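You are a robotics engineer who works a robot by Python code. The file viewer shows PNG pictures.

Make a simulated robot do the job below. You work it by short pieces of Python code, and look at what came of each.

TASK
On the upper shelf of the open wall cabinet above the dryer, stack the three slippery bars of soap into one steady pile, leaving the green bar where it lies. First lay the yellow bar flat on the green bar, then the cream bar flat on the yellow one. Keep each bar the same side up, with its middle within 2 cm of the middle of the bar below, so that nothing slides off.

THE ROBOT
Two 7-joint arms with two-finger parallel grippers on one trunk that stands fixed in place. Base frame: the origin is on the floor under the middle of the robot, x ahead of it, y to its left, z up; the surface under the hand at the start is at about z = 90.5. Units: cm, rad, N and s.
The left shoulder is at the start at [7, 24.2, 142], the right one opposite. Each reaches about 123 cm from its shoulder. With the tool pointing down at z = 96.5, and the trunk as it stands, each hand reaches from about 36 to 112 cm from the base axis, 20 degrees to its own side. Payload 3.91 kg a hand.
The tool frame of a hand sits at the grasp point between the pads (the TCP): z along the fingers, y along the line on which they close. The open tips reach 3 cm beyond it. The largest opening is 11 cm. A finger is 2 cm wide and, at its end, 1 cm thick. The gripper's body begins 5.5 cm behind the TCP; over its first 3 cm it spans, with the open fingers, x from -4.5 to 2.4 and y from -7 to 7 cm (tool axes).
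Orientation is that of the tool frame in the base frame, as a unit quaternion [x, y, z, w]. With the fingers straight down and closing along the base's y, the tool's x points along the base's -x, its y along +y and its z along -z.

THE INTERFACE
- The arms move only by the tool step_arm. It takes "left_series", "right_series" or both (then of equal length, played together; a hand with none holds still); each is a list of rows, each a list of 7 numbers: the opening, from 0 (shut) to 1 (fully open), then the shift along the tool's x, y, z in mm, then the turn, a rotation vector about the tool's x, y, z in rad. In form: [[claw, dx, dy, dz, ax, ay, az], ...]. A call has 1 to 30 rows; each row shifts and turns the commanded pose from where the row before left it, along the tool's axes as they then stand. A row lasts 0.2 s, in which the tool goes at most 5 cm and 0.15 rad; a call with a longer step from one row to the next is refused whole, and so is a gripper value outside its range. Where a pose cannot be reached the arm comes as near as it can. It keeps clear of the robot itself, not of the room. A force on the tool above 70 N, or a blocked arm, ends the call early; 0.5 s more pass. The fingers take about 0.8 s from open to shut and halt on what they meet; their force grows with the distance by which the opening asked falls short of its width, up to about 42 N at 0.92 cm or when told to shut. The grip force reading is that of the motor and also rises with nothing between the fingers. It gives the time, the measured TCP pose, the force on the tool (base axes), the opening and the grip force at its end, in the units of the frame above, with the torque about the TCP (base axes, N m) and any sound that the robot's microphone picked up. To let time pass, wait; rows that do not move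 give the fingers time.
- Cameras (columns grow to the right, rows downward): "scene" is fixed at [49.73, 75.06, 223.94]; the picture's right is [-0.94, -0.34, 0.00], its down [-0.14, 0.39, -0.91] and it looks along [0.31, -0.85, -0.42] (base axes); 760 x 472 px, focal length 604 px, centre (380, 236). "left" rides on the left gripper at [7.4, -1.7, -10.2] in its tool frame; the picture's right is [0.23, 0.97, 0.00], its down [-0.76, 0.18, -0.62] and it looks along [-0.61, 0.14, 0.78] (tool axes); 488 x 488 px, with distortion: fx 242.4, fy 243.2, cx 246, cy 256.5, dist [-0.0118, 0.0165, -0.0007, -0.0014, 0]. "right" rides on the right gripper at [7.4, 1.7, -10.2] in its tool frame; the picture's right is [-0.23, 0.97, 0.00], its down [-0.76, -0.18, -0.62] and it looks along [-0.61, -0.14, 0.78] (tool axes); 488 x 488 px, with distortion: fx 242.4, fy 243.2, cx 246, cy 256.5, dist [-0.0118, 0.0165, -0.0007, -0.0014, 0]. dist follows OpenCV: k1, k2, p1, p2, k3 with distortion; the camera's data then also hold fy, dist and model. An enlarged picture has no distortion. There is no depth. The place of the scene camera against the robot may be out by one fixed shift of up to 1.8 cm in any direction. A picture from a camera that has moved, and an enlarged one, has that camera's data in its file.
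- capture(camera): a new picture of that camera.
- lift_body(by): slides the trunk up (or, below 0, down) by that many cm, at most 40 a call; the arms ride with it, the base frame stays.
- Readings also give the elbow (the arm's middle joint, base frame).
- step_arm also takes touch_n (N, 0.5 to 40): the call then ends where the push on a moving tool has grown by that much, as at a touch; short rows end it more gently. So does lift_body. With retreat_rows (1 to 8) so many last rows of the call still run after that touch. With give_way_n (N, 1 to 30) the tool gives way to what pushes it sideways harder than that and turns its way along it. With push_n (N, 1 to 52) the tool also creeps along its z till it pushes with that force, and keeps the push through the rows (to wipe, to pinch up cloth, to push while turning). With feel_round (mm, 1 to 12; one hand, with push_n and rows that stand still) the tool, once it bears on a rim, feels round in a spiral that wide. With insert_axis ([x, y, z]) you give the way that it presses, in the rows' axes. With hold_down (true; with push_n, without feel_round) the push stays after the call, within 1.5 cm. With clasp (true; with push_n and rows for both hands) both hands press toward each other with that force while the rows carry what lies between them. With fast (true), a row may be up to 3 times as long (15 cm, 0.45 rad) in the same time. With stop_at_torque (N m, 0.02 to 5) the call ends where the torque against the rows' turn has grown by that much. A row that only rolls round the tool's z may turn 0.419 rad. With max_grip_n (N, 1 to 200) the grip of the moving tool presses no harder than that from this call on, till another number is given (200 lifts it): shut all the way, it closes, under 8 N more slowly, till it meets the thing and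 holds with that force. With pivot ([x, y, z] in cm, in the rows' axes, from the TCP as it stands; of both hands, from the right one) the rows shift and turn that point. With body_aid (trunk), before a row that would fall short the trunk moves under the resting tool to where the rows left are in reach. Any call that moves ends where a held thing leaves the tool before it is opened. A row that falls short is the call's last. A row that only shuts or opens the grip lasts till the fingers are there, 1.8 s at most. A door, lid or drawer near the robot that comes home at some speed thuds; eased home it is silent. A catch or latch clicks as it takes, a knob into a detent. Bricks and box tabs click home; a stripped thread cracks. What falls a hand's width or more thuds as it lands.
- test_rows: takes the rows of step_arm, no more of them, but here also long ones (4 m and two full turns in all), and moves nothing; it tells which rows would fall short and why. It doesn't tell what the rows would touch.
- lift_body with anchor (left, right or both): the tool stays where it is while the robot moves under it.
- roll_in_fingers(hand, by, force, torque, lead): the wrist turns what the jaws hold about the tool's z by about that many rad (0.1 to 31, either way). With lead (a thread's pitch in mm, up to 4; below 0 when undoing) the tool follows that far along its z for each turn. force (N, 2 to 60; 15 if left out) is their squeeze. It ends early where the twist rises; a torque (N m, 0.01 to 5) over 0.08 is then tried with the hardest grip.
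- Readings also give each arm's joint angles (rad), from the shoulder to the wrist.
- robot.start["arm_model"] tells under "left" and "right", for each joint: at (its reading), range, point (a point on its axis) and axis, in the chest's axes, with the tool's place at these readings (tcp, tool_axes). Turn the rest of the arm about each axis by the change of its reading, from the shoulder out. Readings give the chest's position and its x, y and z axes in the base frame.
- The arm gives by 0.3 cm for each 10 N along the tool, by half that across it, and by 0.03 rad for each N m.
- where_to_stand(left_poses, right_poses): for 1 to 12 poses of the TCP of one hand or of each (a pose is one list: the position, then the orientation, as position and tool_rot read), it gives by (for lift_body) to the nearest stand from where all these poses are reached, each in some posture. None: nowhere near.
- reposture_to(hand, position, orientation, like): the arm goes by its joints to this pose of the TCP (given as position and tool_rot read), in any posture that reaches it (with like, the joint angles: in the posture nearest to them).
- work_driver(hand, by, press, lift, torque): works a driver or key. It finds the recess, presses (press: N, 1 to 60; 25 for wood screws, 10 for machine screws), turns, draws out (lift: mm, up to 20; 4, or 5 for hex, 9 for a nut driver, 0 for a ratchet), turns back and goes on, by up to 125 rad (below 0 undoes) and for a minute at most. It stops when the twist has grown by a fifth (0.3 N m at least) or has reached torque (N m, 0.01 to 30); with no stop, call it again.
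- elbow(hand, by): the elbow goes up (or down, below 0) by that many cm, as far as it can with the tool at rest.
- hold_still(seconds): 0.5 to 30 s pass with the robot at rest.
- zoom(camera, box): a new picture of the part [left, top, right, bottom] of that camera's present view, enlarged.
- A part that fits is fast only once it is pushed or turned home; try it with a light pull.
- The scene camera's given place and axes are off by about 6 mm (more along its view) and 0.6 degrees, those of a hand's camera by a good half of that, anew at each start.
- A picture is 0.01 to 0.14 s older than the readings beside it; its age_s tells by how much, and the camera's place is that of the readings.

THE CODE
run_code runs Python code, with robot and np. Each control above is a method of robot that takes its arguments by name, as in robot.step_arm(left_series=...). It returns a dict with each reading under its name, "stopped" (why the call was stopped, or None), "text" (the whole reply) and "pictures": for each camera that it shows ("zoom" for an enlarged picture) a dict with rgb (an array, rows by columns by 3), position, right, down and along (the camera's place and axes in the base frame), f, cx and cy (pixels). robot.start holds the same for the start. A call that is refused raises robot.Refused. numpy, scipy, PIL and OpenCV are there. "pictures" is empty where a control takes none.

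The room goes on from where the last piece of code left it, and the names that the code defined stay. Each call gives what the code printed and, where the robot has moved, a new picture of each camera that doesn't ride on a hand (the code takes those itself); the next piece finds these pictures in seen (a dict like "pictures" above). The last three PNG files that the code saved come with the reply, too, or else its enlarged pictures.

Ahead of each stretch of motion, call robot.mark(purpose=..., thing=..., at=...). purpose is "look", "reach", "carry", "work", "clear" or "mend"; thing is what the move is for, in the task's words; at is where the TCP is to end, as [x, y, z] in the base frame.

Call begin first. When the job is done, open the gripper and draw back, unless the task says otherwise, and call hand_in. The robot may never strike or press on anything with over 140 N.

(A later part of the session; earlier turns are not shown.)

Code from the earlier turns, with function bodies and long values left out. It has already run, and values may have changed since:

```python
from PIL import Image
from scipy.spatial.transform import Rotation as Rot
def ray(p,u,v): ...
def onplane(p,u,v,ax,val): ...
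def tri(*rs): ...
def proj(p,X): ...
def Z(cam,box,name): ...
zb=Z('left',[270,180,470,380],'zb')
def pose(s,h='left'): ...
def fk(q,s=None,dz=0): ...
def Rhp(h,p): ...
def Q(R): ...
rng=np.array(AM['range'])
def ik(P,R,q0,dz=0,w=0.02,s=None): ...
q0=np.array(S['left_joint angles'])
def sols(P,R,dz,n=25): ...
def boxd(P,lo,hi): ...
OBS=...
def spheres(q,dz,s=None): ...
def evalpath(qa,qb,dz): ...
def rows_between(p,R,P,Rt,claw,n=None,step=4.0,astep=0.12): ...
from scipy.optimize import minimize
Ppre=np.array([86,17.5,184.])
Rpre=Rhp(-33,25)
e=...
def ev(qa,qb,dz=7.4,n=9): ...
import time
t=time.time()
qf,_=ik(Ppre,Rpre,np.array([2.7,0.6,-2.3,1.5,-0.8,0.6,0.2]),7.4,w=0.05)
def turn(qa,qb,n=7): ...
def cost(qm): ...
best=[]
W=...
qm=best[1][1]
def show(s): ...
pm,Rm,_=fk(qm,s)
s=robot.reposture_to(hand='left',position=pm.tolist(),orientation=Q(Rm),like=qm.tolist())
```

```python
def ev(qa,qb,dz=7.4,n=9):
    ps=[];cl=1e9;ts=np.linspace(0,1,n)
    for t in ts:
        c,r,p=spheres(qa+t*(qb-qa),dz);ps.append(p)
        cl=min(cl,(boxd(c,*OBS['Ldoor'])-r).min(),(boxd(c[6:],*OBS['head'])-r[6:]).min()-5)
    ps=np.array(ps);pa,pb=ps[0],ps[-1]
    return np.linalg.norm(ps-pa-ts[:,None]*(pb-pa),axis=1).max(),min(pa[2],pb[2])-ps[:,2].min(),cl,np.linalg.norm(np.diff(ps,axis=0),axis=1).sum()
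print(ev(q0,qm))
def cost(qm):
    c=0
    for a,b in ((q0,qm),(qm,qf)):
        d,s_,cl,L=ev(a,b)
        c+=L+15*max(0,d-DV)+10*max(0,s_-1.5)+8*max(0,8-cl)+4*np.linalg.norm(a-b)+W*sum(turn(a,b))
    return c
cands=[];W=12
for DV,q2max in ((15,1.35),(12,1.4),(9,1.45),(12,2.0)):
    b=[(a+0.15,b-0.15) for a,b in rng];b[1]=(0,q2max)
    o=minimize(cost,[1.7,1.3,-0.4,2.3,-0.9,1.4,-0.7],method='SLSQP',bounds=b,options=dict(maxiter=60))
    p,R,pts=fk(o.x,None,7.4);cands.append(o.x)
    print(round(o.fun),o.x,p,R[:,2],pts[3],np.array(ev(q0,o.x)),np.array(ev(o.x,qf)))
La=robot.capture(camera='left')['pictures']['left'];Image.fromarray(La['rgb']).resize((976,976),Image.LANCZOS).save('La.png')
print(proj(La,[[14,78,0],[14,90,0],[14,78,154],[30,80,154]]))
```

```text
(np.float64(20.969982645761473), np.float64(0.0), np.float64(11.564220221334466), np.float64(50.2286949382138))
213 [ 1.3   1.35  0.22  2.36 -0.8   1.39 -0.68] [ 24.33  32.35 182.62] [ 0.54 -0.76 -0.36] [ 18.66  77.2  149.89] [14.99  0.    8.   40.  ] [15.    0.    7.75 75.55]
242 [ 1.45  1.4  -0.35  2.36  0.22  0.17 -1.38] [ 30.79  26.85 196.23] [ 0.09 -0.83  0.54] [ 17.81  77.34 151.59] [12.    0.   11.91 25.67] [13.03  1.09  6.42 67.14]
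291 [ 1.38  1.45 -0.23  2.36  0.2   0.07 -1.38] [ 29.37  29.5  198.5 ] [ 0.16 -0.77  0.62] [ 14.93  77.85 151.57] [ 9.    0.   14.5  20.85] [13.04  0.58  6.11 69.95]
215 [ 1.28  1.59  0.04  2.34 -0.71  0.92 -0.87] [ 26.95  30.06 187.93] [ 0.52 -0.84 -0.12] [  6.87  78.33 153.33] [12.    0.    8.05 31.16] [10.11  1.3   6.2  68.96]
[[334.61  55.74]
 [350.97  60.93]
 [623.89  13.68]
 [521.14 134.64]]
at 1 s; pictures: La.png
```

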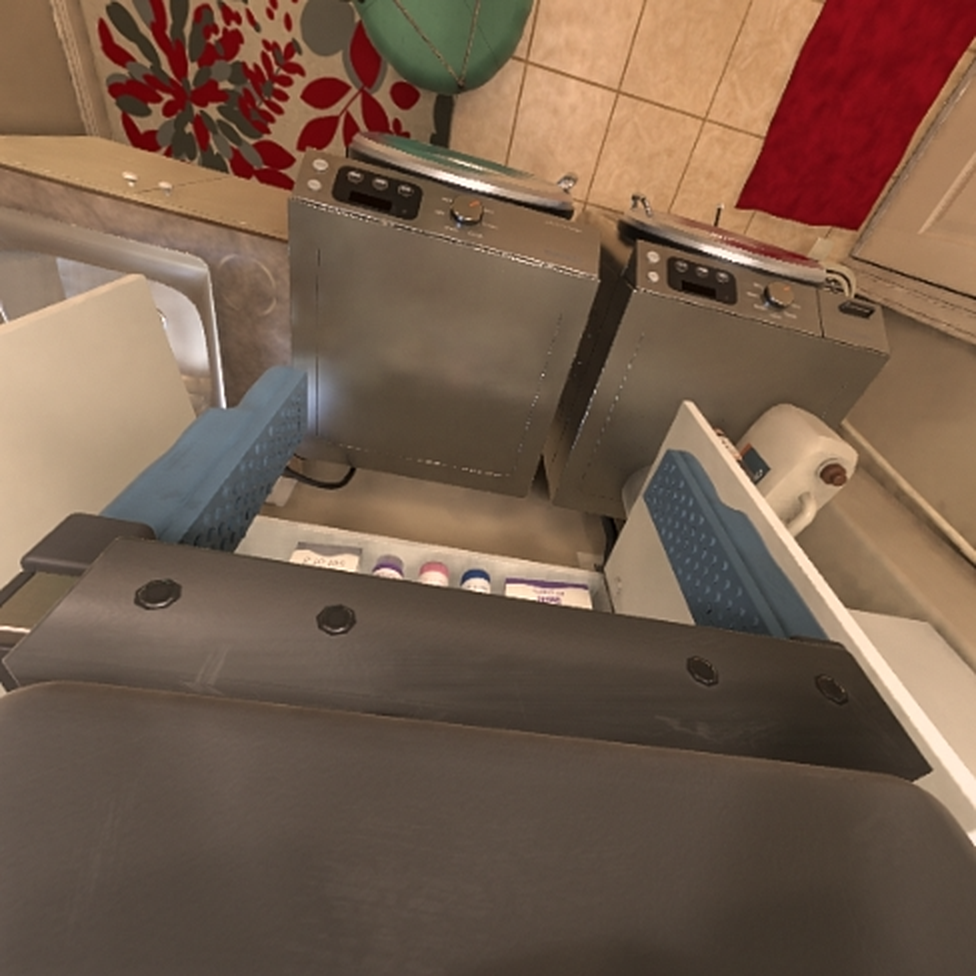

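```python
DV=17
b=[(a+0.15,b-0.15) for a,b in rng];b[1]=(0,1.45)
o=minimize(cost,[1.7,1.3,-0.4,2.3,-0.9,1.4,-0.7],method='SLSQP',bounds=b,options=dict(maxiter=60))
robot.mark(purpose='reach',thing='yellow bar of soap',at=Ppre.tolist())
ok=False
for qm in [o.x,cands[0],cands[3]]:
    pm,Rm,_=fk(qm,s);print(qm,pm,np.array(ev(q0,qm)),np.array(ev(qm,qf)))
    try:
        s=robot.reposture_to(hand='left',position=pm.tolist(),orientation=Q(Rm),like=qm.tolist());show(s);ok=True;break
    except robot.Refused as ex: print('refused',ex)
if ok:
    qn=np.array(s['left_joint angles']);e=evalpath(qn,qf,7.4);print(e)
    if s['stopped'] is None and e[2]['Ldoor']>5 and np.abs(qn-qm).max()<0.4:
        s=robot.reposture_to(hand='left',position=Ppre.tolist(),orientation=Q(Rpre),like=qf.tolist());show(s)
        L1=robot.capture(camera='left')['pictures']['left'];Image.fromarray(L1['rgb']).resize((976,976),Image.LANCZOS).save('L1.png')
    print(s['text'])
```

```text
[ 1.51  1.45 -0.09  2.36 -0.74  1.46 -0.76] [ 25.58  32.21 179.99] [17.    0.    8.   44.53] [12.14  0.    8.   70.68]
refused it found no way there; nothing moved
[ 1.3   1.35  0.22  2.36 -0.8   1.39 -0.68] [ 24.25  32.37 182.52] [14.99  0.    8.   40.  ] [15.    0.    7.75 75.55]
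refused it found no way there; nothing moved
[ 1.28  1.59  0.04  2.34 -0.71  0.92 -0.87] [ 26.87  30.08 187.83] [12.    0.    8.05 31.16] [10.11  1.3   6.2  68.96]
refused it found no way there; nothing moved
at 1 s; pictures: scene
```

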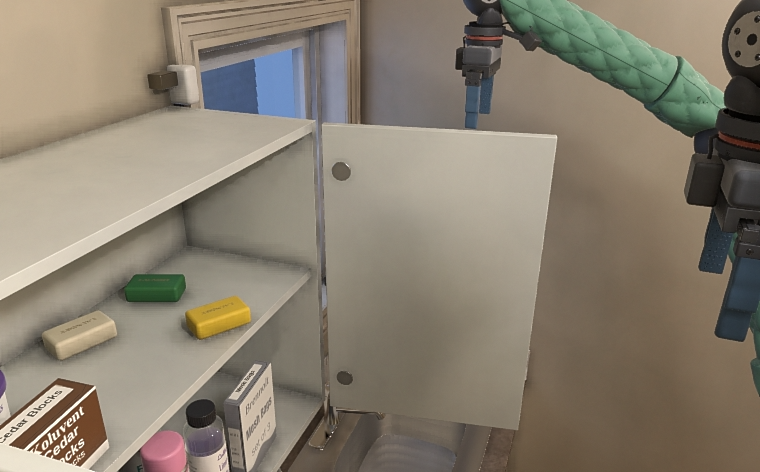

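```python
def rows_from_poses(p,R,poses,claw):
    rows=[]
    for i,(P,Rt) in enumerate(poses):
        c=claw[i] if hasattr(claw,'__len__') else claw
        rows.append([float(c)]+(R.T@(np.array(P)-p)*10).tolist()+Rot.from_matrix(R.T@Rt).as_rotvec().tolist());p,R=np.array(P),Rt
    return rows
pc,Rc=pose(s);qc=np.array(s['left_joint angles'])
for qm in (best[1][1],o.x,cands[0]):
    poses=[fk(qc+t*(qm-qc),s)[:2] for t in np.linspace(0,1,13)[1:]]+[fk(qm+t*(qf-qm),s)[:2] for t in np.linspace(0,1,13)[1:]]
    rows=rows_from_poses(pc,Rc,poses,1)+rows_between(*poses[-1],[116,4,181],Rhp(-25,25),1,n=6)
    print(robot.test_rows(left_series=rows)['text'])
```

```text
left hand would fall short: row 27, 28, 29, 30 (row 27: joint 2 at its end (1 is at the shoulder); short by 2.7 cm and 0.017 rad; another posture of the arm reaches the last pose; with body_aid the robot looks for a place from which the rows are in reach)
left hand would fall short: row 27, 28, 29, 30 (row 27: joint 2 at its end (1 is at the shoulder); short by 2.8 cm and 0.017 rad; another posture of the arm reaches the last pose; with body_aid the robot looks for a place from which the rows are in reach)
left hand would fall short: row 27, 28, 29, 30 (row 27: joint 2 at its end (1 is at the shoulder); short by 2.8 cm and 0.017 rad; another posture of the arm reaches the last pose; with body_aid the robot looks for a place from which the rows are in reach)
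at 1 s; pictures: scene
```

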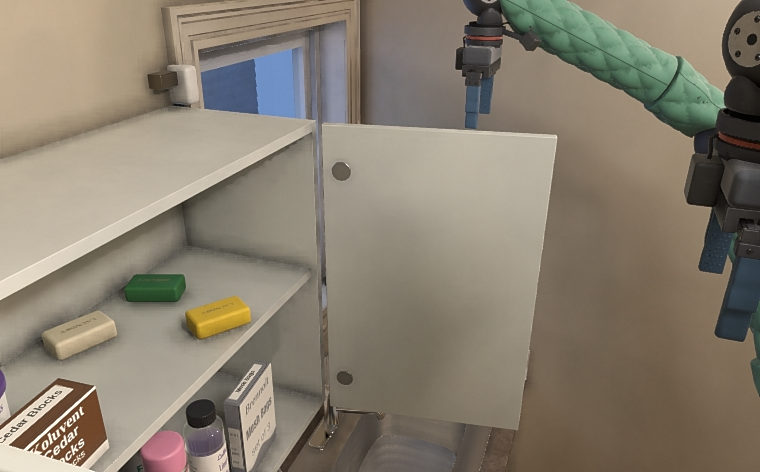

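```python
robot.mark(purpose='reach',thing='yellow bar of soap',at=Ppre.tolist())
try:
    s=robot.reposture_to(hand='left',position=Ppre.tolist(),orientation=Q(Rpre),like=qf.tolist());show(s)
    L1=robot.capture(camera='left')['pictures']['left'];Image.fromarray(L1['rgb']).resize((976,976),Image.LANCZOS).save('L1.png')
    print(s['text'])
except robot.Refused as ex: print('refused',ex)
```

```text
refused it found no way there; nothing moved
at 1 s; pictures: scene
```

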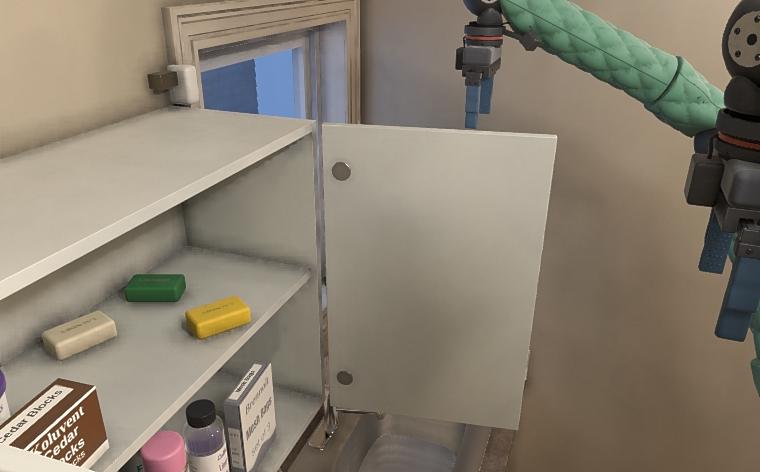

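```python
import itertools
t=time.time();good=[]
Rw=Rhp(-45,25)
for x,y,zz in itertools.product((22,32,42),(25,35,45),(145,155,165,175)):
    Pw=np.array([x,y,zz],float)
    Rh=fk(qc+0.5*(best[1][1]-qc),s)[1]
    rows=rows_between(pc,Rc,(pc+Pw)/2,Rh,1,n=6)+rows_between((pc+Pw)/2,Rh,Pw,Rw,1,n=6)+rows_between(Pw,Rw,Ppre,Rpre,1,n=12)+rows_between(Ppre,Rpre,[116,4,181],Rhp(-25,25),1,n=6)
    tx=robot.test_rows(left_series=rows)['text']
    print(Pw,round(np.linalg.norm(Pw-pc)+np.linalg.norm(Pw-Ppre)),tx[:120])
print(time.time()-t)
```

```text
[ 22.  25. 145.] 133 left hand would fall short: row 7, 8, 9, 10, 11, 12, 13, 14, 15, 16, 17, 18, 27, 28, 29, 30 (row 7: joint 4 at its end (
[ 22.  25. 155.] 119 left hand would fall short: row 8, 9, 10, 11, 12, 13, 14, 15, 16, 17, 27, 28, 29, 30 (row 8: joint 4 at its end (1 is at
[ 22.  25. 165.] 106 left hand would fall short: row 10, 11, 12, 13, 14, 15, 16, 27, 28, 29, 30 (row 10: joint 4 at its end (1 is at the shou
[ 22.  25. 175.] 96 left hand would fall short: row 12, 13, 14, 27, 28, 29, 30 (row 12: joint 4 at its end (1 is at the shoulder); short by 
[ 22.  35. 145.] 136 left hand would fall short: row 7, 8, 9, 10, 11, 12, 13, 14, 15, 16, 17, 27, 28, 29, 30 (row 7: joint 4 at its end (1 is
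[ 22.  35. 155.] 122 left hand would fall short: row 9, 10, 11, 12, 13, 14, 15, 16, 17 (row 9: joint 4 at its end (1 is at the shoulder); sho
[ 22.  35. 165.] 110 left hand would fall short: row 10, 11, 12, 13, 14, 15 (row 10: joint 4 at its end (1 is at the shoulder); short by 0.8 
[ 22.  35. 175.] 100 left hand would fall short: row 27, 28, 29, 30 (row 27: joint 2 at its end (1 is at the shoulder); short by 2.6 cm and 0
[ 22.  45. 145.] 142 left hand would fall short: row 8, 9, 10, 11, 12, 13, 14, 15, 16, 17 (row 8: joint 4 at its end (1 is at the shoulder); 
[ 22.  45. 155.] 129 left hand would fall short: row 10, 11, 12, 13, 14, 15, 16 (row 10: joint 4 at its end (1 is at the shoulder); short by 
[ 22.  45. 165.] 117 every row is in reach
[ 22.  45. 175.] 108 left hand would fall short: row 27, 28, 29, 30 (row 27: joint 2 at its end (1 is at the shoulder); short by 2.6 cm and 0
[ 32.  25. 145.] 123 left hand would fall short: row 7, 8, 9, 10, 11, 12, 13, 14, 15, 16, 17, 27, 28, 29, 30 (row 7: joint 4 at its end (1 is
[ 32.  25. 155.] 108 left hand would fall short: row 9, 10, 11, 12, 13, 14, 15, 16, 27, 28, 29, 30 (row 9: joint 4 at its end (1 is at the sh
[ 32.  25. 165.] 94 left hand would fall short: row 10, 11, 12, 13, 14, 27, 28, 29, 30 (row 10: joint 4 at its end (1 is at the shoulder); s
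[ 32.  25. 175.] 82 left hand would fall short: row 12, 27, 28, 29, 30 (row 12: joint 4 at its end (1 is at the shoulder); short by 0.8 cm a
[ 32.  35. 145.] 126 left hand would fall short: row 8, 9, 10, 11, 12, 13, 14, 15, 16 (row 8: joint 4 at its end (1 is at the shoulder); shor
[ 32.  35. 155.] 111 left hand would fall short: row 9, 10, 11, 12, 13, 14, 15 (row 9: joint 4 at its end (1 is at the shoulder); short by 1.
[ 32.  35. 165.] 98 left hand would fall short: row 11, 12, 13, 27, 28, 29, 30 (row 11: joint 4 at its end (1 is at the shoulder); short by 
[ 32.  35. 175.] 87 left hand would fall short: row 27, 28, 29, 30 (row 27: joint 2 at its end (1 is at the shoulder); short by 2.8 cm and 0
[ 32.  45. 145.] 132 left hand would fall short: row 9, 10, 11, 12, 13, 14, 15 (row 9: joint 4 at its end (1 is at the shoulder); short by 4.
[ 32.  45. 155.] 118 left hand would fall short: row 11, 12, 13, 14 (row 11: joint 4 at its end (1 is at the shoulder); short by 1.8 cm and 0
[ 32.  45. 165.] 106 left hand would fall short: row 27, 28, 29, 30 (row 27: joint 2 at its end (1 is at the shoulder); short by 2.6 cm and 0
[ 32.  45. 175.] 96 left hand would fall short: row 27, 28, 29, 30 (row 27: joint 2 at its end (1 is at the shoulder); short by 2.6 cm and 0
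[ 42.  25. 145.] 115 left hand would fall short: row 8, 9, 10, 11, 12, 13, 14, 15, 27, 28, 29, 30 (row 8: joint 4 at its end (1 is at the sho
[ 42.  25. 155.] 99 left hand would fall short: row 10, 11, 12, 13, 14, 27, 28, 29, 30 (row 10: joint 4 at its end (1 is at the shoulder); s
[ 42.  25. 165.] 84 left hand would fall short: row 11, 12, 13, 27, 28, 29, 30 (row 11: joint 4 at its end (1 is at the shoulder); short by 
[ 42.  25. 175.] 71 left hand would fall short: row 27, 28, 29, 30 (row 27: joint 2 at its end (1 is at the shoulder); short by 2.8 cm and 0
[ 42.  35. 145.] 118 left hand would fall short: row 9, 10, 11, 12, 13, 14, 15 (row 9: joint 4 at its end (1 is at the shoulder); short by 3.
[ 42.  35. 155.] 103 left hand would fall short: row 11, 12, 13 (row 11: joint 4 at its end (1 is at the shoulder); short by 3.9 cm and 0.244
[ 42.  35. 165.] 89 left hand would fall short: row 27, 28, 29, 30 (row 27: joint 2 at its end (1 is at the shoulder); short by 2.8 cm and 0
[ 42.  35. 175.] 77 left hand would fall short: row 27, 28, 29, 30 (row 27: joint 2 at its end (1 is at the shoulder); short by 2.8 cm and 0
[ 42.  45. 145.] 125 left hand would fall short: row 27, 28, 29, 30 (row 27: joint 2 at its end (1 is at the shoulder); short by 2.6 cm and 0
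[ 42.  45. 155.] 110 every row is in reach
[ 42.  45. 165.] 97 every row is in reach
[ 42.  45. 175.] 87 left hand would fall short: row 27, 28, 29, 30 (row 27: joint 2 at its end (1 is at the shoulder); short by 2.8 cm and 0
25.39571976661682
at 1 s; pictures: scene
```

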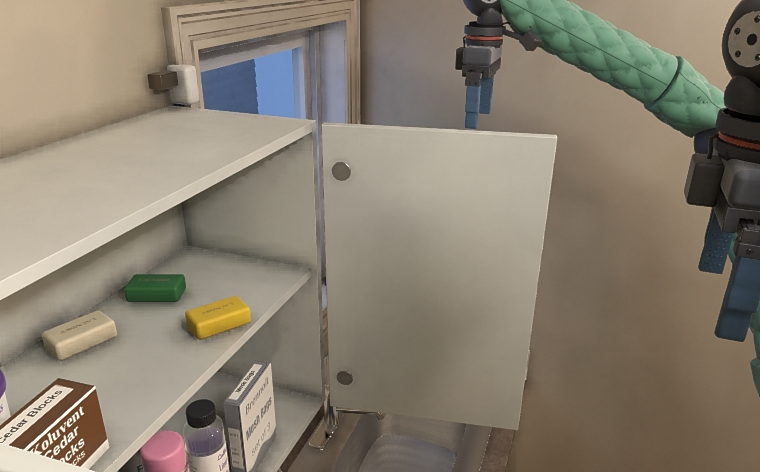

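```python
from scipy.spatial.transform import Slerp
def apply_rows(p,R,rows):
    out=[]
    for r in rows:
        p=p+R@np.array(r[1:4])/10;R=R@Rot.from_rotvec(r[4:7]).as_matrix();out.append((p,R))
    return out
def simq(q,poses):
    out=[]
    for P,R in poses:
        q,e=ik(P,R,q,0,w=0.05,s=s);c,r,_=spheres(q,0,s)
        out.append((q,fk(q,s)[2][3],(boxd(c,*OBS['Ldoor'])-r).min()))
    return out
for Pw in ([42,45,165],[42,44,162],[42,45,160],[40,44,163]):
    Pw=np.array(Pw,float)
    r1=rows_between(pc,Rc,(pc+Pw)/2,Rh,1,astep=0.13)+rows_between((pc+Pw)/2,Rh,Pw,Rw,1,astep=0.13)
    n=30-len(r1)
    rows=r1+rows_between(Pw,Rw,Ppre,Rpre,1,n=n-3)+rows_between(Ppre,Rpre,[116,4,181],Rhp(-25,25),1,n=3)
    print(Pw,len(r1),robot.test_rows(left_series=rows)['text'][:150])
for q,e,c in simq(qc,apply_rows(pc,Rc,rows)): print(q,e,round(c,1))
```

```text
[ 42.  45. 165.] 21 every row is in reach
[ 42.  44. 162.] 21 left hand would fall short: row 29, 30 (row 29: joint 2 at its end (1 is at the shoulder); short by 8.0 cm and 0.035 rad; another posture of the arm r
[ 42.  45. 160.] 21 every row is in reach
[ 40.  44. 163.] 21 every row is in reach
[ 0.08  2.48  0.83  1.69 -0.38  1.92 -2.24] [  5.86  55.22 193.82] 29.1
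[ 0.12  2.43  0.78  1.75 -0.38  1.82 -2.15] [  4.43  57.41 192.16] 27.4
[ 0.16  2.39  0.74  1.81 -0.4   1.74 -2.05] [  3.03  59.54 190.3 ] 26.0
[ 0.21  2.34  0.7   1.88 -0.42  1.65 -1.96] [  1.65  61.61 188.27] 24.7
[ 0.26  2.29  0.65  1.94 -0.45  1.56 -1.86] [  0.32  63.6  186.04] 23.7
[ 0.31  2.24  0.59  2.   -0.5   1.48 -1.75] [ -0.95  65.49 183.64] 22.8
[ 0.38  2.19  0.53  2.06 -0.55  1.4  -1.65] [ -2.13  67.28 181.06] 22.1
[ 0.45  2.14  0.47  2.13 -0.61  1.33 -1.53] [ -3.23  68.93 178.32] 21.4
[ 0.53  2.09  0.39  2.19 -0.68  1.27 -1.41] [ -4.24  70.45 175.44] 20.8
[ 0.57  2.06  0.33  2.21 -0.68  1.25 -1.31] [ -4.3   71.59 173.28] 19.9
[ 0.63  2.02  0.25  2.23 -0.68  1.23 -1.21] [ -4.35  72.69 170.94] 19.1
[ 0.7   1.98  0.16  2.25 -0.69  1.21 -1.11] [ -4.48  73.69 168.47] 18.2
[ 0.8   1.95  0.05  2.27 -0.69  1.18 -1.02] [ -5.02  74.39 166.17] 17.5
[ 0.9   1.96 -0.1   2.29 -0.68  1.13 -0.95] [ -6.5   74.51 164.65] 16.8
[ 0.99  1.99 -0.23  2.31 -0.65  1.07 -0.9 ] [ -8.7   74.09 163.91] 16.2
[ 1.05  2.03 -0.35  2.33 -0.61  1.01 -0.87] [-11.02  73.41 163.54] 15.7
[ 1.1   2.07 -0.46  2.35 -0.58  0.95 -0.84] [-13.18  72.63 163.31] 15.3
[ 1.13  2.1  -0.55  2.37 -0.54  0.89 -0.8 ] [-15.13  71.82 163.14] 14.9
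[ 1.16  2.14 -0.63  2.39 -0.5   0.83 -0.77] [-16.86  71.02 163.  ] 14.2
[ 1.18  2.17 -0.71  2.4  -0.47  0.77 -0.74] [-18.38  70.24 162.89] 13.6
[ 1.19  2.2  -0.79  2.42 -0.43  0.71 -0.71] [-19.71  69.52 162.79] 13.0
[ 0.82  2.13 -0.43  2.36 -0.48  0.55 -0.56] [-10.78  70.97 170.39] 9.8
[ 0.43  2.19 -0.08  2.27 -0.43  0.42 -0.51] [ -2.52  68.64 179.  ] 9.2
[ 0.15  2.29  0.16  2.15 -0.36  0.33 -0.48] [  5.27  64.41 185.73] 10.3
[-0.05  2.42  0.32  2.   -0.31  0.3  -0.44] [ 12.53  59.19 190.42] 11.5
[-0.2   2.55  0.42  1.82 -0.26  0.3  -0.41] [ 19.31  53.33 193.39] 13.1
[-0.41  2.57  0.67  1.61 -0.68  0.4  -0.02] [ 28.18  51.82 190.91] 12.0
[-0.79  2.57  1.13  1.37 -1.23  0.61  0.3 ] [ 41.71  50.93 181.27] 7.2
[-1.13  2.57  1.57  1.29 -1.64  0.73  0.38] [ 49.81  50.63 169.5 ] 1.2
[-1.15  2.57  1.51  1.28 -1.7   0.58  0.45] [ 50.32  50.63 168.38] 0.8
at 1 s; pictures: scene
```

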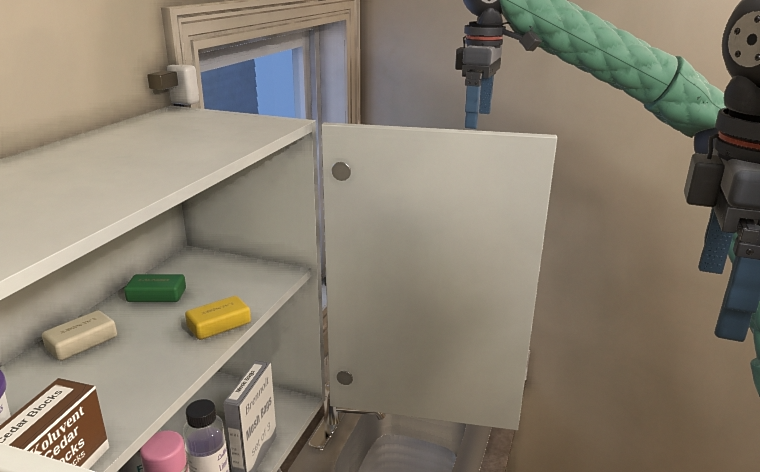

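```python
Sh=np.array([7,24.25,149.3])
def legs(Pw,Rw):
    return rows_between(pc,Rc,(pc+Pw)/2,Rh,1,astep=0.135)+rows_between((pc+Pw)/2,Rh,Pw,Rw,1,astep=0.135)
t=time.time()
for q4 in (2.3,2.42):
  for dy in (0,5):
    for ph in (20,30,40,50):
        D=np.sqrt(54.2**2+50.07**2+2*54.2*50.07*np.cos(q4));y=54.2+50.07*np.cos(q4)+dy;r_=np.sqrt(D*D-y*y)
        Pw=Sh+[r_*np.cos(np.radians(ph)),y,r_*np.sin(np.radians(ph))]+19*Rw[:,2]
        r1=legs(Pw,Rw);n=30-len(r1)
        rows=r1+rows_between(Pw,Rw,Ppre,Rpre,1,n=n-3)+rows_between(Ppre,Rpre,[116,4,181],Rhp(-25,25),1,n=3)
        sm=simq(qc,apply_rows(pc,Rc,rows));qw=sm[len(r1)-1][0]
        print(q4,dy,ph,Pw,robot.test_rows(left_series=rows)['text'][:42],qw[:4],sm[-1][0][:2],np.array(ev(qw,qf)))
print(time.time()-t)
```

```text
2.3 0 20 [ 54.26  32.91 154.04] left hand would fall short: row 29, 30 (ro [ 0.34  2.09 -0.26  2.44] [-1.15  2.57] [16.06  0.   -3.16 66.22]
2.3 0 30 [ 51.51  32.91 159.94] left hand would fall short: row 29, 30 (ro [ 0.48  2.14 -0.26  2.44] [-1.15  2.57] [16.28  0.   -3.48 65.33]
2.3 0 40 [ 47.78  32.91 165.27] left hand would fall short: row 29, 30 (ro [ 0.64  2.19 -0.27  2.44] [-1.15  2.57] [16.48  0.   -2.81 65.53]
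2.3 0 50 [ 43.18  32.91 169.87] left hand would fall short: row 29, 30 (ro [ 0.79  2.24 -0.27  2.44] [-1.15  2.57] [16.64  0.   -2.41 66.77]
2.3 5 20 [ 51.19  37.91 152.92] left hand would fall short: row 29, 30 (ro [ 0.67  2.04 -0.58  2.44] [-1.15  2.57] [12.66  0.   -1.75 63.18]
2.3 5 30 [ 48.68  37.91 158.3 ] left hand would fall short: row 29, 30 (ro [ 0.77  2.09 -0.54  2.44] [-1.15  2.57] [12.51  0.   -2.66 62.45]
2.3 5 40 [ 45.27  37.91 163.17] left hand would fall short: row 29, 30 (ro [ 0.88  2.15 -0.52  2.44] [-1.15  2.57] [12.66  0.   -2.75 62.82]
2.3 5 50 [ 41.08  37.91 167.37] left hand would fall short: row 29, 30 (ro [ 1.    2.2  -0.51  2.44] [-1.15  2.57] [12.86  0.   -1.69 64.23]
2.42 0 20 [ 50.26  28.68 152.58] left hand would fall short: row 19, 20, 21 [ 0.3   2.13 -0.22  2.51] [-1.15  2.57] [16.55  0.   -2.13 68.06]
2.42 0 30 [ 47.82  28.68 157.81] left hand would fall short: row 20, 21, 29 [ 0.45  2.18 -0.22  2.51] [-1.15  2.57] [16.6   0.   -2.34 66.94]
2.42 0 40 [ 44.51  28.68 162.53] left hand would fall short: row 20, 21, 29 [ 0.61  2.21 -0.23  2.51] [-1.15  2.57] [16.42  0.   -1.55 66.52]
2.42 0 50 [ 40.44  28.68 166.61] left hand would fall short: row 20, 21, 29 [ 0.77  2.23 -0.23  2.51] [-1.15  2.57] [16.05  0.   -1.17 66.9 ]
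2.42 5 20 [ 47.41  33.68 151.55] left hand would fall short: row 19, 20, 21 [ 0.58  2.11 -0.53  2.51] [-1.15  2.57] [13.41  0.   -1.37 65.7 ]
2.42 5 30 [ 45.2   33.68 156.29] left hand would fall short: row 19, 20, 21 [ 0.7   2.16 -0.51  2.51] [-1.15  2.57] [13.5   0.   -2.11 64.93]
2.42 5 40 [ 42.19  33.68 160.58] left hand would fall short: row 20, 21, 29 [ 0.83  2.2  -0.49  2.51] [-1.15  2.57] [13.46  0.   -1.64 64.91]
2.42 5 50 [ 38.49  33.68 164.29] left hand would fall short: row 20, 21, 22 [ 0.97  2.24 -0.48  2.51] [-1.15  2.57] [13.39  0.   -1.22 65.77]
17.585582971572876
at 1 s; pictures: scene
```

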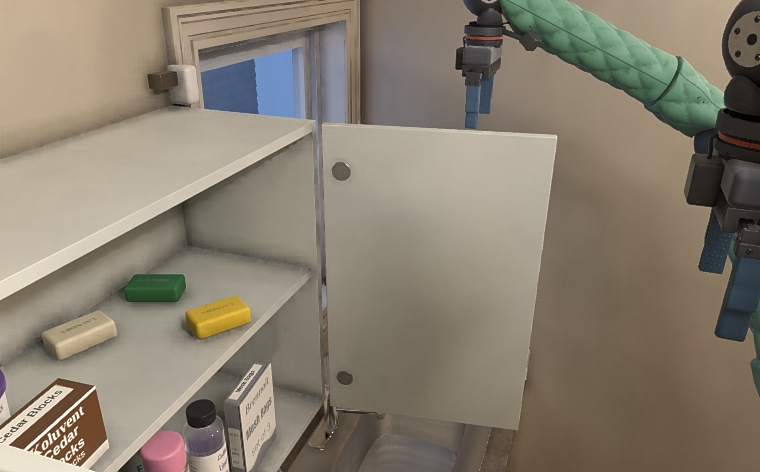

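```python
qm=best[1][1]
off=pc-fk(qc,s)[0]
poses=[fk(qc+t*(qm-qc),s)[:2] for t in np.linspace(0,0.3,6)[1:]]
poses=[(p+off,R) for p,R in poses]
rows=rows_from_poses(pc,Rc,poses,1);print(np.array(rows))
robot.mark(purpose='reach',thing='yellow bar of soap',at=Ppre.tolist())
s=robot.step_arm(left_series=rows);show(s)
pm,Rm,_=fk(qm,s);print(np.array(ev(np.array(s['left_joint angles']),qm)))
try:
    s=robot.reposture_to(hand='left',position=pm.tolist(),orientation=Q(Rm),like=qm.tolist());show(s)
    qn=np.array(s['left_joint angles']);e=evalpath(qn,qf,7.4);print(e)
    if s['stopped'] is None and e[2]['Ldoor']>5:
        s=robot.reposture_to(hand='left',position=Ppre.tolist(),orientation=Q(Rpre),like=qf.tolist());show(s)
except robot.Refused as ex: print('refused',ex)
L1=robot.capture(camera='left')['pictures']['left'];Image.fromarray(L1['rgb']).resize((976,976),Image.LANCZOS).save('L1.png')
```

```text
[[ 1.   20.96 44.29  0.63  0.05 -0.08 -0.15]
 [ 1.   13.61 44.73  1.62  0.06 -0.07 -0.14]
 [ 1.    6.77 43.26  3.08  0.07 -0.05 -0.13]
 [ 1.    0.85 40.11  4.75  0.07 -0.04 -0.12]
 [ 1.   -3.81 35.61  6.55  0.08 -0.03 -0.11]]
Traceback (most recent call last):
  File "code19", line 8, in <module>
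    s=robot.step_arm(left_series=rows);show(s)
Refused: row 1 steps farther than a row can; nothing moved
at 1 s; pictures: scene
```

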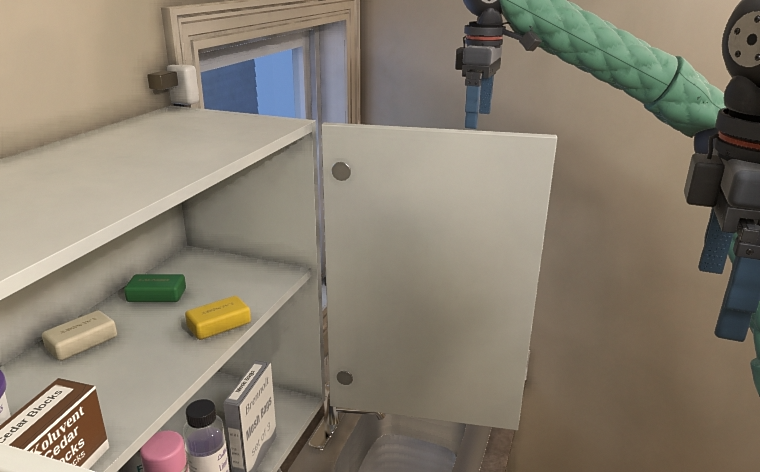

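```python
qf2,_=ik(Ppre,Rpre,np.array([2.9,0.3,-2.5,1.5,-0.4,0.4,-0.2]),0,w=0.05,s=s);print(qf2,fk(qf2,s)[2][3])
t=time.time()
for Pw,h,p_ in (([32,33,183],-47,27),([30,40,182],-47,40),([25,35,180],-47,27),([24,40,178],-50,30),([22,45,172],-45,25),([30,42,175],-45,25),([25,32,188],-55,10),([30,36,186],-47,10),([30,42,184],-47,15)):
    Pw=np.array(Pw,float);Rw_=Rhp(h,p_)
    r1=rows_between(pc,Rc,Pw,Rw_,1,astep=0.135)
    qw=simq(qc,apply_rows(pc,Rc,r1))[-1][0]
    print(Pw,h,p_,len(r1),qw,fk(qw,s)[2][3],np.array(ev(qw,qf,n=17)),np.array(ev(qw,qf2,n=17)))
print(Rm)
```

```text
[ 2.78  0.52 -2.57  1.61 -0.47  0.36 -0.17] [ 26.96  49.58 192.89]
[ 32.  33. 183.] -47 27 19 [ 0.95  2.51 -0.21  2.31  0.1   0.87 -0.72] [-26.21  56.64 177.46] [26.54  7.21 -6.15 87.37] [24.98  7.38 -6.01 89.27]
[ 30.  40. 182.] -47 40 18 [ 0.96  2.53 -0.28  2.21 -0.07  1.16 -0.7 ] [-26.76  56.11 177.41] [26.78  9.83 -8.   90.59] [24.84  9.54 -7.06 91.35]
[ 25.  35. 180.] -47 27 19 [ 1.17  2.53 -0.34  2.37  0.06  0.98 -0.68] [-31.98  56.14 169.53] [23.07  3.09 -4.56 85.98] [21.34  3.13 -3.98 87.17]
[ 24.  40. 178.] -50 30 18 [ 1.22  2.5  -0.46  2.33 -0.02  1.12 -0.74] [-31.87  57.81 166.84] [21.05  3.68 -5.46 84.93] [19.06  3.19 -4.04 85.66]
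[ 22.  45. 172.] -45 25 19 [ 1.4   2.56 -0.71  2.39 -0.1   1.09 -0.8 ] [-35.84  55.94 159.57] [18.7   1.57 -4.99 84.81] [16.66  1.15 -4.37 84.89]
[ 30.  42. 175.] -45 25 19 [ 1.17  2.47 -0.55  2.37 -0.06  0.91 -0.79] [-29.64  59.61 168.08] [19.24  3.6  -5.5  79.31] [17.39  3.48 -5.44 80.49]
[ 25.  32. 188.] -55 10 18 [ 1.17  2.4  -0.24  2.32  0.28  0.83 -0.76] [-27.7   61.54 168.02] [22.73  3.56 -5.11 85.25] [21.71  4.97 -3.33 87.84]
[ 30.  36. 186.] -47 10 19 [ 1.13  2.4  -0.32  2.32  0.17  0.73 -0.76] [-27.02  61.58 169.17] [21.76  5.09 -5.41 81.32] [20.63  6.27 -4.8  83.72]
[ 30.  42. 184.] -47 15 19 [ 1.17  2.4  -0.44  2.25  0.06  0.89 -0.76] [-27.29  62.13 167.58] [20.67  7.58 -6.62 81.12] [19.23  7.72 -5.5  82.85]
[[-0.74 -0.42  0.52]
 [-0.52 -0.13 -0.84]
 [ 0.42 -0.9  -0.12]]
at 1 s; pictures: none, as the robot has not moved
```

```python
def natural(Pw,Rw_):
    r1=rows_between(pc,Rc,Pw,Rw_,1,astep=0.135)
    return simq(qc,apply_rows(pc,Rc,r1))[-1][0],len(r1)
W=12;DV=13
opts=[]
for Pw,fr in (([38,30,190],0.3),([38,34,184],0.4),([40,33.6,182.7],0.5),([36,40,180],0.4),([36,42,174],0.4),([36,36,176],0.3)):
    Pw=np.array(Pw,float);Rw_=fk(qc+fr*(best[1][1]-qc),s)[1]
    qw,n=natural(Pw,Rw_)
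    print(Pw,fr,n,qw,fk(qw,s)[2][3],np.array(ev(qw,qf2,n=17)))
    def cost2(qm):
        c=0
        for a,b in ((qw,qm),(qm,qf)):
            d,s_,cl,L=ev(a,b)
            c+=L+15*max(0,d-DV)+10*max(0,s_-1.5)+8*max(0,7-cl)+4*np.linalg.norm(a-b)+W*sum(turn(a,b))
        return c
    b=[(a+0.15,b-0.15) for a,b in rng];b[1]=(0,1.42)
    o=minimize(cost2,[1.7,1.3,-0.4,2.3,-0.9,1.4,-0.7],method='SLSQP',bounds=b,options=dict(maxiter=60))
    opts.append((Pw,Rw_,o.x))
    print('    ',round(o.fun+np.linalg.norm(Pw-pc)),o.x,fk(o.x,s)[0],np.array(ev(qw,o.x)),np.array(ev(o.x,qf)))
```

```text
[ 38.  30. 190.] 0.3 6 [ 0.34  2.28  0.6   1.98 -0.54  1.54 -1.74] [ -2.49  63.89 185.1 ] [30.3   8.12 -8.   98.22]
     167 [ 1.63  1.42 -0.43  2.28 -0.96  1.5  -0.7 ] [ 37.22  34.81 178.84] [13.    0.03 14.78 30.39] [11.08  0.    7.   58.69]
[ 38.  34. 184.] 0.4 8 [ 0.47  2.12  0.47  2.12 -0.65  1.43 -1.55] [ -3.49  69.52 177.3 ] [20.43  8.47 -4.77 83.4 ]
     151 [ 2.04  1.42 -1.1   2.21 -1.11  1.24 -0.59] [ 48.85  33.94 178.2 ] [13.    1.29  9.85 31.17] [ 6.94  0.    7.   43.8 ]
[ 40.   33.6 182.7] 0.5 9 [ 0.51  2.1   0.4   2.16 -0.68  1.28 -1.43] [ -4.    70.13 176.08] [19.17  7.43 -5.23 80.18]
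     144 [ 2.16  1.42 -1.33  2.25 -1.22  1.14 -0.42] [ 52.49  32.68 174.3 ] [13.    0.5   8.14 32.71] [ 5.41  0.    7.   39.85]
[ 36.  40. 180.] 0.4 8 [ 0.58  1.9   0.42  2.17 -0.77  1.59 -1.5 ] [ -0.65  74.97 166.97] [14.49  4.67 -2.14 76.47]
     145 [ 2.5   1.39 -1.57  2.06 -1.01  1.17 -0.44] [ 51.67  37.11 184.51] [ 8.87  1.5   7.   26.08] [ 3.48  0.1   7.07 39.91]
[ 36.  42. 174.] 0.4 9 [ 0.62  1.67  0.43  2.26 -0.9   1.72 -1.4 ] [  5.69  77.95 156.84] [18.4   1.02  1.4  75.84]
     141 [ 2.69  1.42 -1.88  2.18 -1.1   1.14 -0.38] [ 52.82  35.36 175.74] [ 2.61  0.84 10.12 19.26] [ 1.05  0.    7.34 38.54]
[ 36.  36. 176.] 0.3 8 [ 0.48  1.97  0.47  2.25 -0.75  1.57 -1.62] [ -0.51  73.56 170.64] [13.99  2.67 -1.75 76.28]
     150 [ 2.39  1.31 -1.6   2.1  -1.07  1.02 -0.47] [ 56.81  30.36 179.83] [10.66  1.5   7.   32.56] [ 3.36  0.    7.05 32.82]
at 1 s; pictures: none, as the robot has not moved
```

```python
for Pw,fr in (([36,42,174],0.4),([38,42,171],0.4),([38,43,171],0.35),([40,42,170],0.35),([38,44,172],0.35),([40,42,168],0.4)):
    Pw=np.array(Pw,float);Rw_=fk(qc+fr*(best[1][1]-qc),s)[1]
    r1=rows_between(pc,Rc,Pw,Rw_,1,astep=0.135);n=30-len(r1)
    rows=r1+rows_between(Pw,Rw_,Ppre,Rpre,1,n=n-4)+rows_between(Ppre,Rpre,[116,4,181],Rhp(-25,25),1,n=4)
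    sm=simq(qc,apply_rows(pc,Rc,rows));qw=sm[len(r1)-1][0]
    print(Pw,fr,robot.test_rows(left_series=rows)['text'][:60],qw,sm[len(r1)-1][1:],sm[-5][0],min(x[2] for x in sm),np.array(ev(qw,qf2,n=17)))
```

```text
[ 36.  42. 174.] 0.4 left hand would fall short: row 28, 29, 30 (row 28: joint 2  [ 0.62  1.67  0.43  2.26 -0.9   1.72 -1.4 ] (array([  5.69,  77.95, 156.84]), np.float64(17.413105576162312)) [-0.41  2.57  0.67  1.61 -0.68  0.4  -0.02] 0.8132062449587982 [18.4   1.02  1.4  75.84]
[ 38.  42. 171.] 0.4 left hand would fall short: row 28, 29, 30 (row 28: joint 2  [ 0.58  1.6   0.44  2.29 -0.97  1.72 -1.39] (array([  7.9 ,  78.28, 154.  ]), np.float64(15.803504073333798)) [-0.41  2.57  0.67  1.61 -0.68  0.4  -0.02] 0.813203899569328 [19.72  0.68  1.74 75.7 ]
[ 38.  43. 171.] 0.35 left hand would fall short: row 28, 29, 30 (row 28: joint 2  [ 0.55  1.63  0.45  2.27 -0.96  1.76 -1.49] (array([  7.32,  78.18, 155.14]), np.float64(15.203597488418872)) [-0.41  2.57  0.67  1.61 -0.68  0.4  -0.02] 0.8132008894424247 [19.54  1.17  1.11 76.18]
[ 40.  42. 170.] 0.35 left hand would fall short: row 28, 29, 30 (row 28: joint 2  [ 0.53  1.68  0.4   2.28 -0.98  1.68 -1.52] (array([  6.3 ,  77.9 , 157.25]), np.float64(14.260288965993318)) [-0.41  2.57  0.67  1.61 -0.68  0.4  -0.02] 0.8132006434740093 [18.73  1.37  0.55 73.76]
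[ 38.  44. 172.] 0.35 left hand would fall short: row 28, 29, 30 (row 28: joint 2  [ 0.55  1.63  0.46  2.24 -0.95  1.78 -1.51] (array([  7.19,  78.16, 155.31]), np.float64(14.633300178998994)) [-0.41  2.57  0.67  1.61 -0.68  0.4  -0.02] 0.8132012492115841 [19.53  1.55  0.65 76.63]
[ 40.  42. 168.] 0.4 left hand would fall short: row 28, 29, 30 (row 28: joint 2  [ 0.53  1.55  0.44  2.32 -1.04  1.72 -1.39] (array([  9.74,  78.39, 151.21]), np.float64(14.260289607551819)) [-0.41  2.57  0.67  1.61 -0.68  0.4  -0.02] 0.813201532670659 [20.92  0.46  1.92 75.92]
at 1 s; pictures: scene
```

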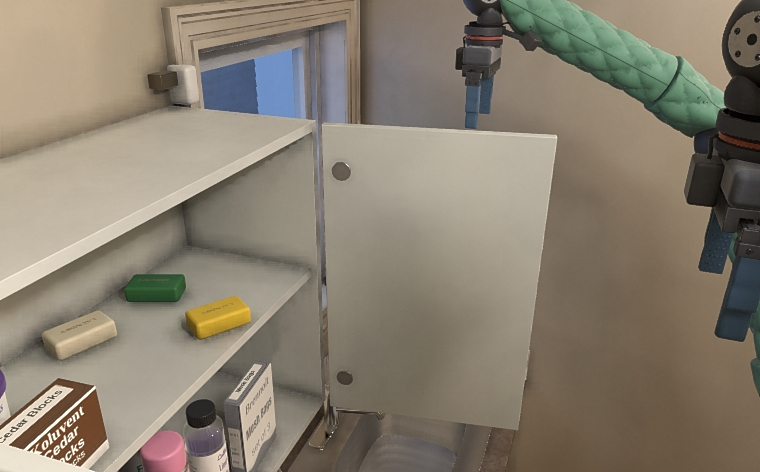

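```python
Pw=np.array([36,41,176.]);Rw_=fk(qc+0.4*(best[1][1]-qc),s)[1]
robot.mark(purpose='reach',thing='yellow bar of soap',at=Ppre.tolist())
s=robot.step_arm(left_series=rows_between(pc,Rc,Pw,Rw_,1,n=10));show(s)
qw=np.array(s['left_joint angles']);DV=9
b=[(a+0.2,b-0.2) for a,b in rng];b[1]=(0,1.25)
o=minimize(cost2,[2.6,1.25,-1.8,2.1,-1.05,1.1,-0.4],method='SLSQP',bounds=b,options=dict(maxiter=25));qm=o.x
pm,Rm,_=fk(qm,s);print(qm,pm,np.array(ev(qw,qm)),np.array(ev(qm,qf)))
if s['stopped'] is None and ev(qw,qm)[2]>5:
  try:
    s=robot.reposture_to(hand='left',position=pm.tolist(),orientation=Q(Rm),like=qm.tolist());show(s)
    qn=np.array(s['left_joint angles']);e=evalpath(qn,qf,7.4);print(e)
    if s['stopped'] is None and e[2]['Ldoor']>4.5:
        s=robot.reposture_to(hand='left',position=Ppre.tolist(),orientation=Q(Rpre),like=qf.tolist());show(s)
  except robot.Refused as ex: print('refused',ex)
L1=robot.capture(camera='left')['pictures']['left'];Image.fromarray(L1['rgb']).resize((976,976),Image.LANCZOS).save('L1.png')
```

```text
t 4.7 stop None p [ 35.76  41.35 176.08] head -33.1 pitch 57.6 roll -31.9 F [0.0, -0.3, 0.1] T [0.0, 0.03, -0.05] w 10.99 0.1 q [0.675, 1.777, 0.377, 2.241, -0.834, 1.651, -1.435] elb [1.94, 77.09, 161.26] chest [0.92, 0.62, 149.33]
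[ 2.62  1.25 -1.91  2.06 -1.15  0.94 -0.21] [ 61.58  31.38 179.03] [ 5.97  1.5   7.34 31.94] [ 1.07  0.    7.37 28.33]
refused it found no way there; nothing moved
at 5 s; pictures: scene, L1.png
```

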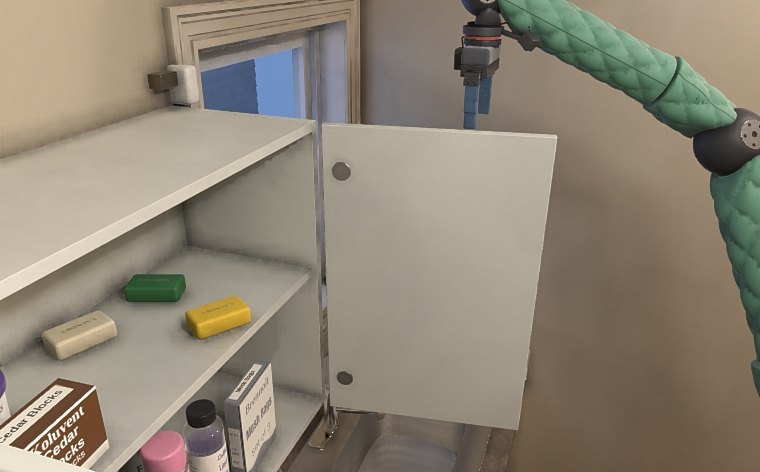

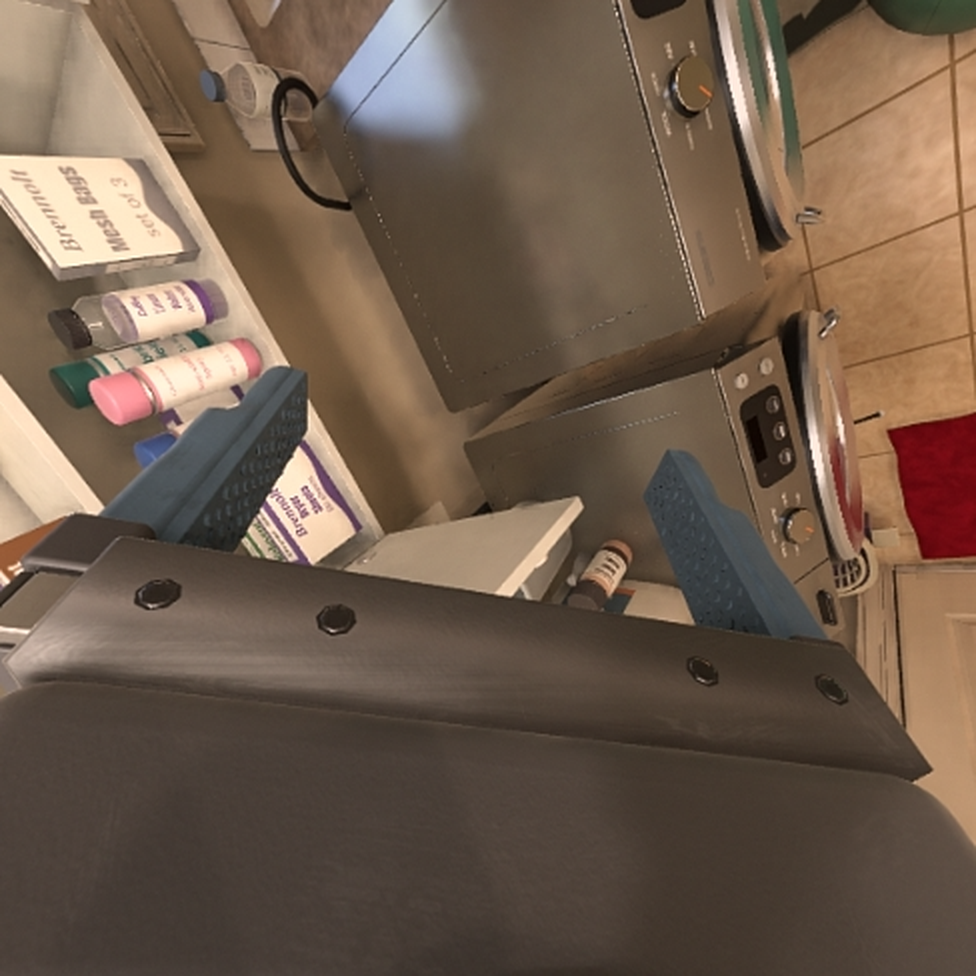

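```python
pc,Rc=pose(s);qc=qw=np.array(s['left_joint angles'])
print('door corner',tri(ray(zb,195,78),ray(L1,578/2,497/2),ray(La,683/2,401/2)))
cands=[]
for CL,q2max,q1max in ((10,1.35,2.7),(13,1.4,2.7),(16,1.42,2.7),(14,1.1,1.2),(12,0.7,1.2)):
    def cost3(qm):
        d,s_,cl,L=ev(qw,qm);c=L+15*max(0,d-7)+10*max(0,s_-0.5)+20*max(0,CL-cl)+W*sum(turn(qw,qm))
        p,R,_=fk(qm,s)
        return c+1.1*np.linalg.norm(p-Ppre)+2.1*W*np.linalg.norm(Rot.from_matrix(R.T@Rpre).as_rotvec())-3*qm[0]
    b=[(a+0.2,b-0.2) for a,b in rng];b[1]=(0,q2max);b[0]=(0,q1max)
    o=minimize(cost3,[min(2.4,q1max),q2max,1.05-min(2.4,q1max),2.2,-1.0,1.3,-0.8],method='SLSQP',bounds=b,options=dict(maxiter=40))
    p,R,pts=fk(o.x,s);cands.append(o.x)
    print(o.x,p,R[:,2],pts[3],np.array(ev(qw,o.x)),np.array(ev(o.x,qf)))
```

```text
door corner (array([ 57.14,  57.6 , 140.14]), [0.07, 0.16, 0.17])
[ 2.51  1.33 -1.6   2.16 -1.29  1.1   0.44] [ 53.73  32.89 183.19] [ 0.75 -0.5  -0.43] [ 16.93  76.51 162.47] [ 6.25  0.5  10.   25.99] [ 3.4   0.05  8.57 36.27]
[ 2.27  1.38 -1.24  2.21 -1.19  1.28  0.41] [ 47.74  33.96 181.92] [ 0.7  -0.51 -0.5 ] [ 16.84  77.32 158.85] [ 5.59  0.41 13.   19.88] [ 6.05  0.    8.55 43.68]
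[ 1.21  1.42 -0.06  2.31 -1.18  1.44  0.42] [ 41.46  37.85 177.93] [ 0.71 -0.5  -0.49] [ 16.24  78.28 149.71] [ 2.27  0.38 16.01  8.9 ] [13.02  0.    5.19 59.08]
[ 0.99  1.1   0.26  2.3  -1.22  1.76  0.29] [ 42.58  40.31 173.49] [ 0.63 -0.56 -0.54] [ 28.88  73.44 139.15] [ 2.5   0.13 14.    9.94] [21.31  0.    4.24 70.5 ]
[ 0.93  0.7   0.57  2.31 -1.23  1.81  0.25] [ 41.52  42.12 172.65] [ 0.55 -0.81 -0.21] [ 41.12  61.14 127.77] [ 1.98  0.   12.    8.74] [32.32  0.   -1.3  91.61]
at 5 s; pictures: none, as the robot has not moved
```

```python
robot.mark(purpose='reach',thing='yellow bar of soap',at=Ppre.tolist())
for i in (0,1,2,3):
    qm=cands[i];pm,Rm,_=fk(qm,s)
    try:
        s=robot.reposture_to(hand='left',position=pm.tolist(),orientation=Q(Rm),like=qm.tolist());print('ok',i);show(s);break
    except robot.Refused as ex: print(i,'refused',ex)
```

```text
0 refused it found no way there; nothing moved
ok 1
t 8.6 stop None p [ 47.69  33.9  181.91] head -36.3 pitch 29.7 roll -0.7 F [0.4, -0.2, -0.5] T [0.01, 0.0, 0.02] w 10.99 0.0 q [0.607, 2.459, -0.058, 2.211, -0.159, 0.63, -0.51] elb [-13.67, 58.56, 185.92] chest [0.71, 0.2, 149.38]
at 9 s; pictures: scene
```

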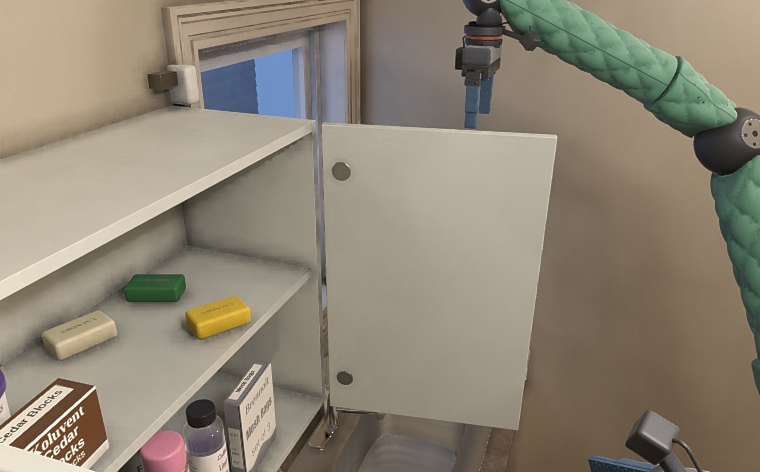

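```python
pc,Rc=pose(s);qc=np.array(s['left_joint angles'])
t=time.time()
for Pw,h,p_ in (([44,40,170],-40,25),([42,45,165],-45,25),([45,42,160],-40,25),([46,38,174],-50,0),([45,40,168],-50,0),([45,42,172],-55,5),([44,42,164],-50,10),([46,38,164],-50,5),([46,40,156],-45,15),([40,44,176],-55,0),([44,41,178],-60,-15),([46,40,170],-60,-15)):
    Pw=np.array(Pw,float);Rw_=Rhp(h,p_)
    r1=rows_between(pc,Rc,Pw,Rw_,1);n=30-len(r1)
    rows=r1+rows_between(Pw,Rw_,Ppre,Rpre,1,n=n-4)+rows_between(Ppre,Rpre,[116,4,181],Rhp(-25,25),1,n=4)
    sm=simq(qc,apply_rows(pc,Rc,rows));qw=sm[len(r1)-1][0]
    print(Pw,h,p_,robot.test_rows(left_series=rows)['text'][:45],qw[:4],sm[len(r1)-1][1],sm[-5][0][:3],round(min(x[2] for x in sm),1))
print(time.time()-t)
```

```text
[ 44.  40. 170.] -40 25 every row is in reach [ 0.84  2.3  -0.43  2.38] [-16.92  65.83 175.05] [-0.41  2.57  0.67] 0.8
[ 42.  45. 165.] -45 25 every row is in reach [ 1.01  2.25 -0.68  2.36] [-18.88  67.96 168.89] [-0.41  2.57  0.67] 0.8
[ 45.  42. 160.] -40 25 every row is in reach [ 0.88  2.24 -0.66  2.45] [-15.73  68.25 171.93] [-0.41  2.57  0.67] 0.8
[ 46.  38. 174.] -50 0 every row is in reach [ 1.13  1.96 -0.61  2.37] [ -8.58  75.27 160.07] [-0.41  2.57  0.67] 0.8
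[ 45.  40. 168.] -50 0 every row is in reach [ 1.31  2.   -0.9   2.42] [-11.55  74.87 156.73] [-0.41  2.57  0.67] 0.8
[ 45.  42. 172.] -55 5 every row is in reach [ 1.17  2.   -0.7   2.3 ] [-10.92  74.51 160.04] [-0.41  2.57  0.67] 0.8
[ 44.  42. 164.] -50 10 every row is in reach [ 1.19  2.09 -0.86  2.41] [-14.8   72.84 160.55] [-0.41  2.57  0.67] 0.8
[ 46.  38. 164.] -50 5 every row is in reach [ 1.19  1.99 -0.86  2.46] [-10.4   74.92 158.87] [-0.41  2.57  0.67] 0.8
[ 46.  40. 156.] -45 15 every row is in reach [ 1.06  2.08 -0.9   2.49] [-12.76  73.09 162.97] [-0.41  2.57  0.67] 0.8
[ 40.  44. 176.] -55 0 every row is in reach [ 1.35  2.06 -0.78  2.3 ] [-15.17  73.33 157.14] [-0.41  2.57  0.67] 0.8
[ 44.  41. 178.] -60 -15 every row is in reach [ 1.49  1.88 -0.93  2.31] [ -6.25  76.91 152.65] [-0.41  2.57  0.67] 0.8
[ 46.  40. 170.] -60 -15 every row is in reach [ 1.57  1.88 -1.18  2.37] [ -6.26  76.99 150.79] [ 1.79  0.73 -1.04] -1.5
23.224074602127075
at 9 s; pictures: scene
```

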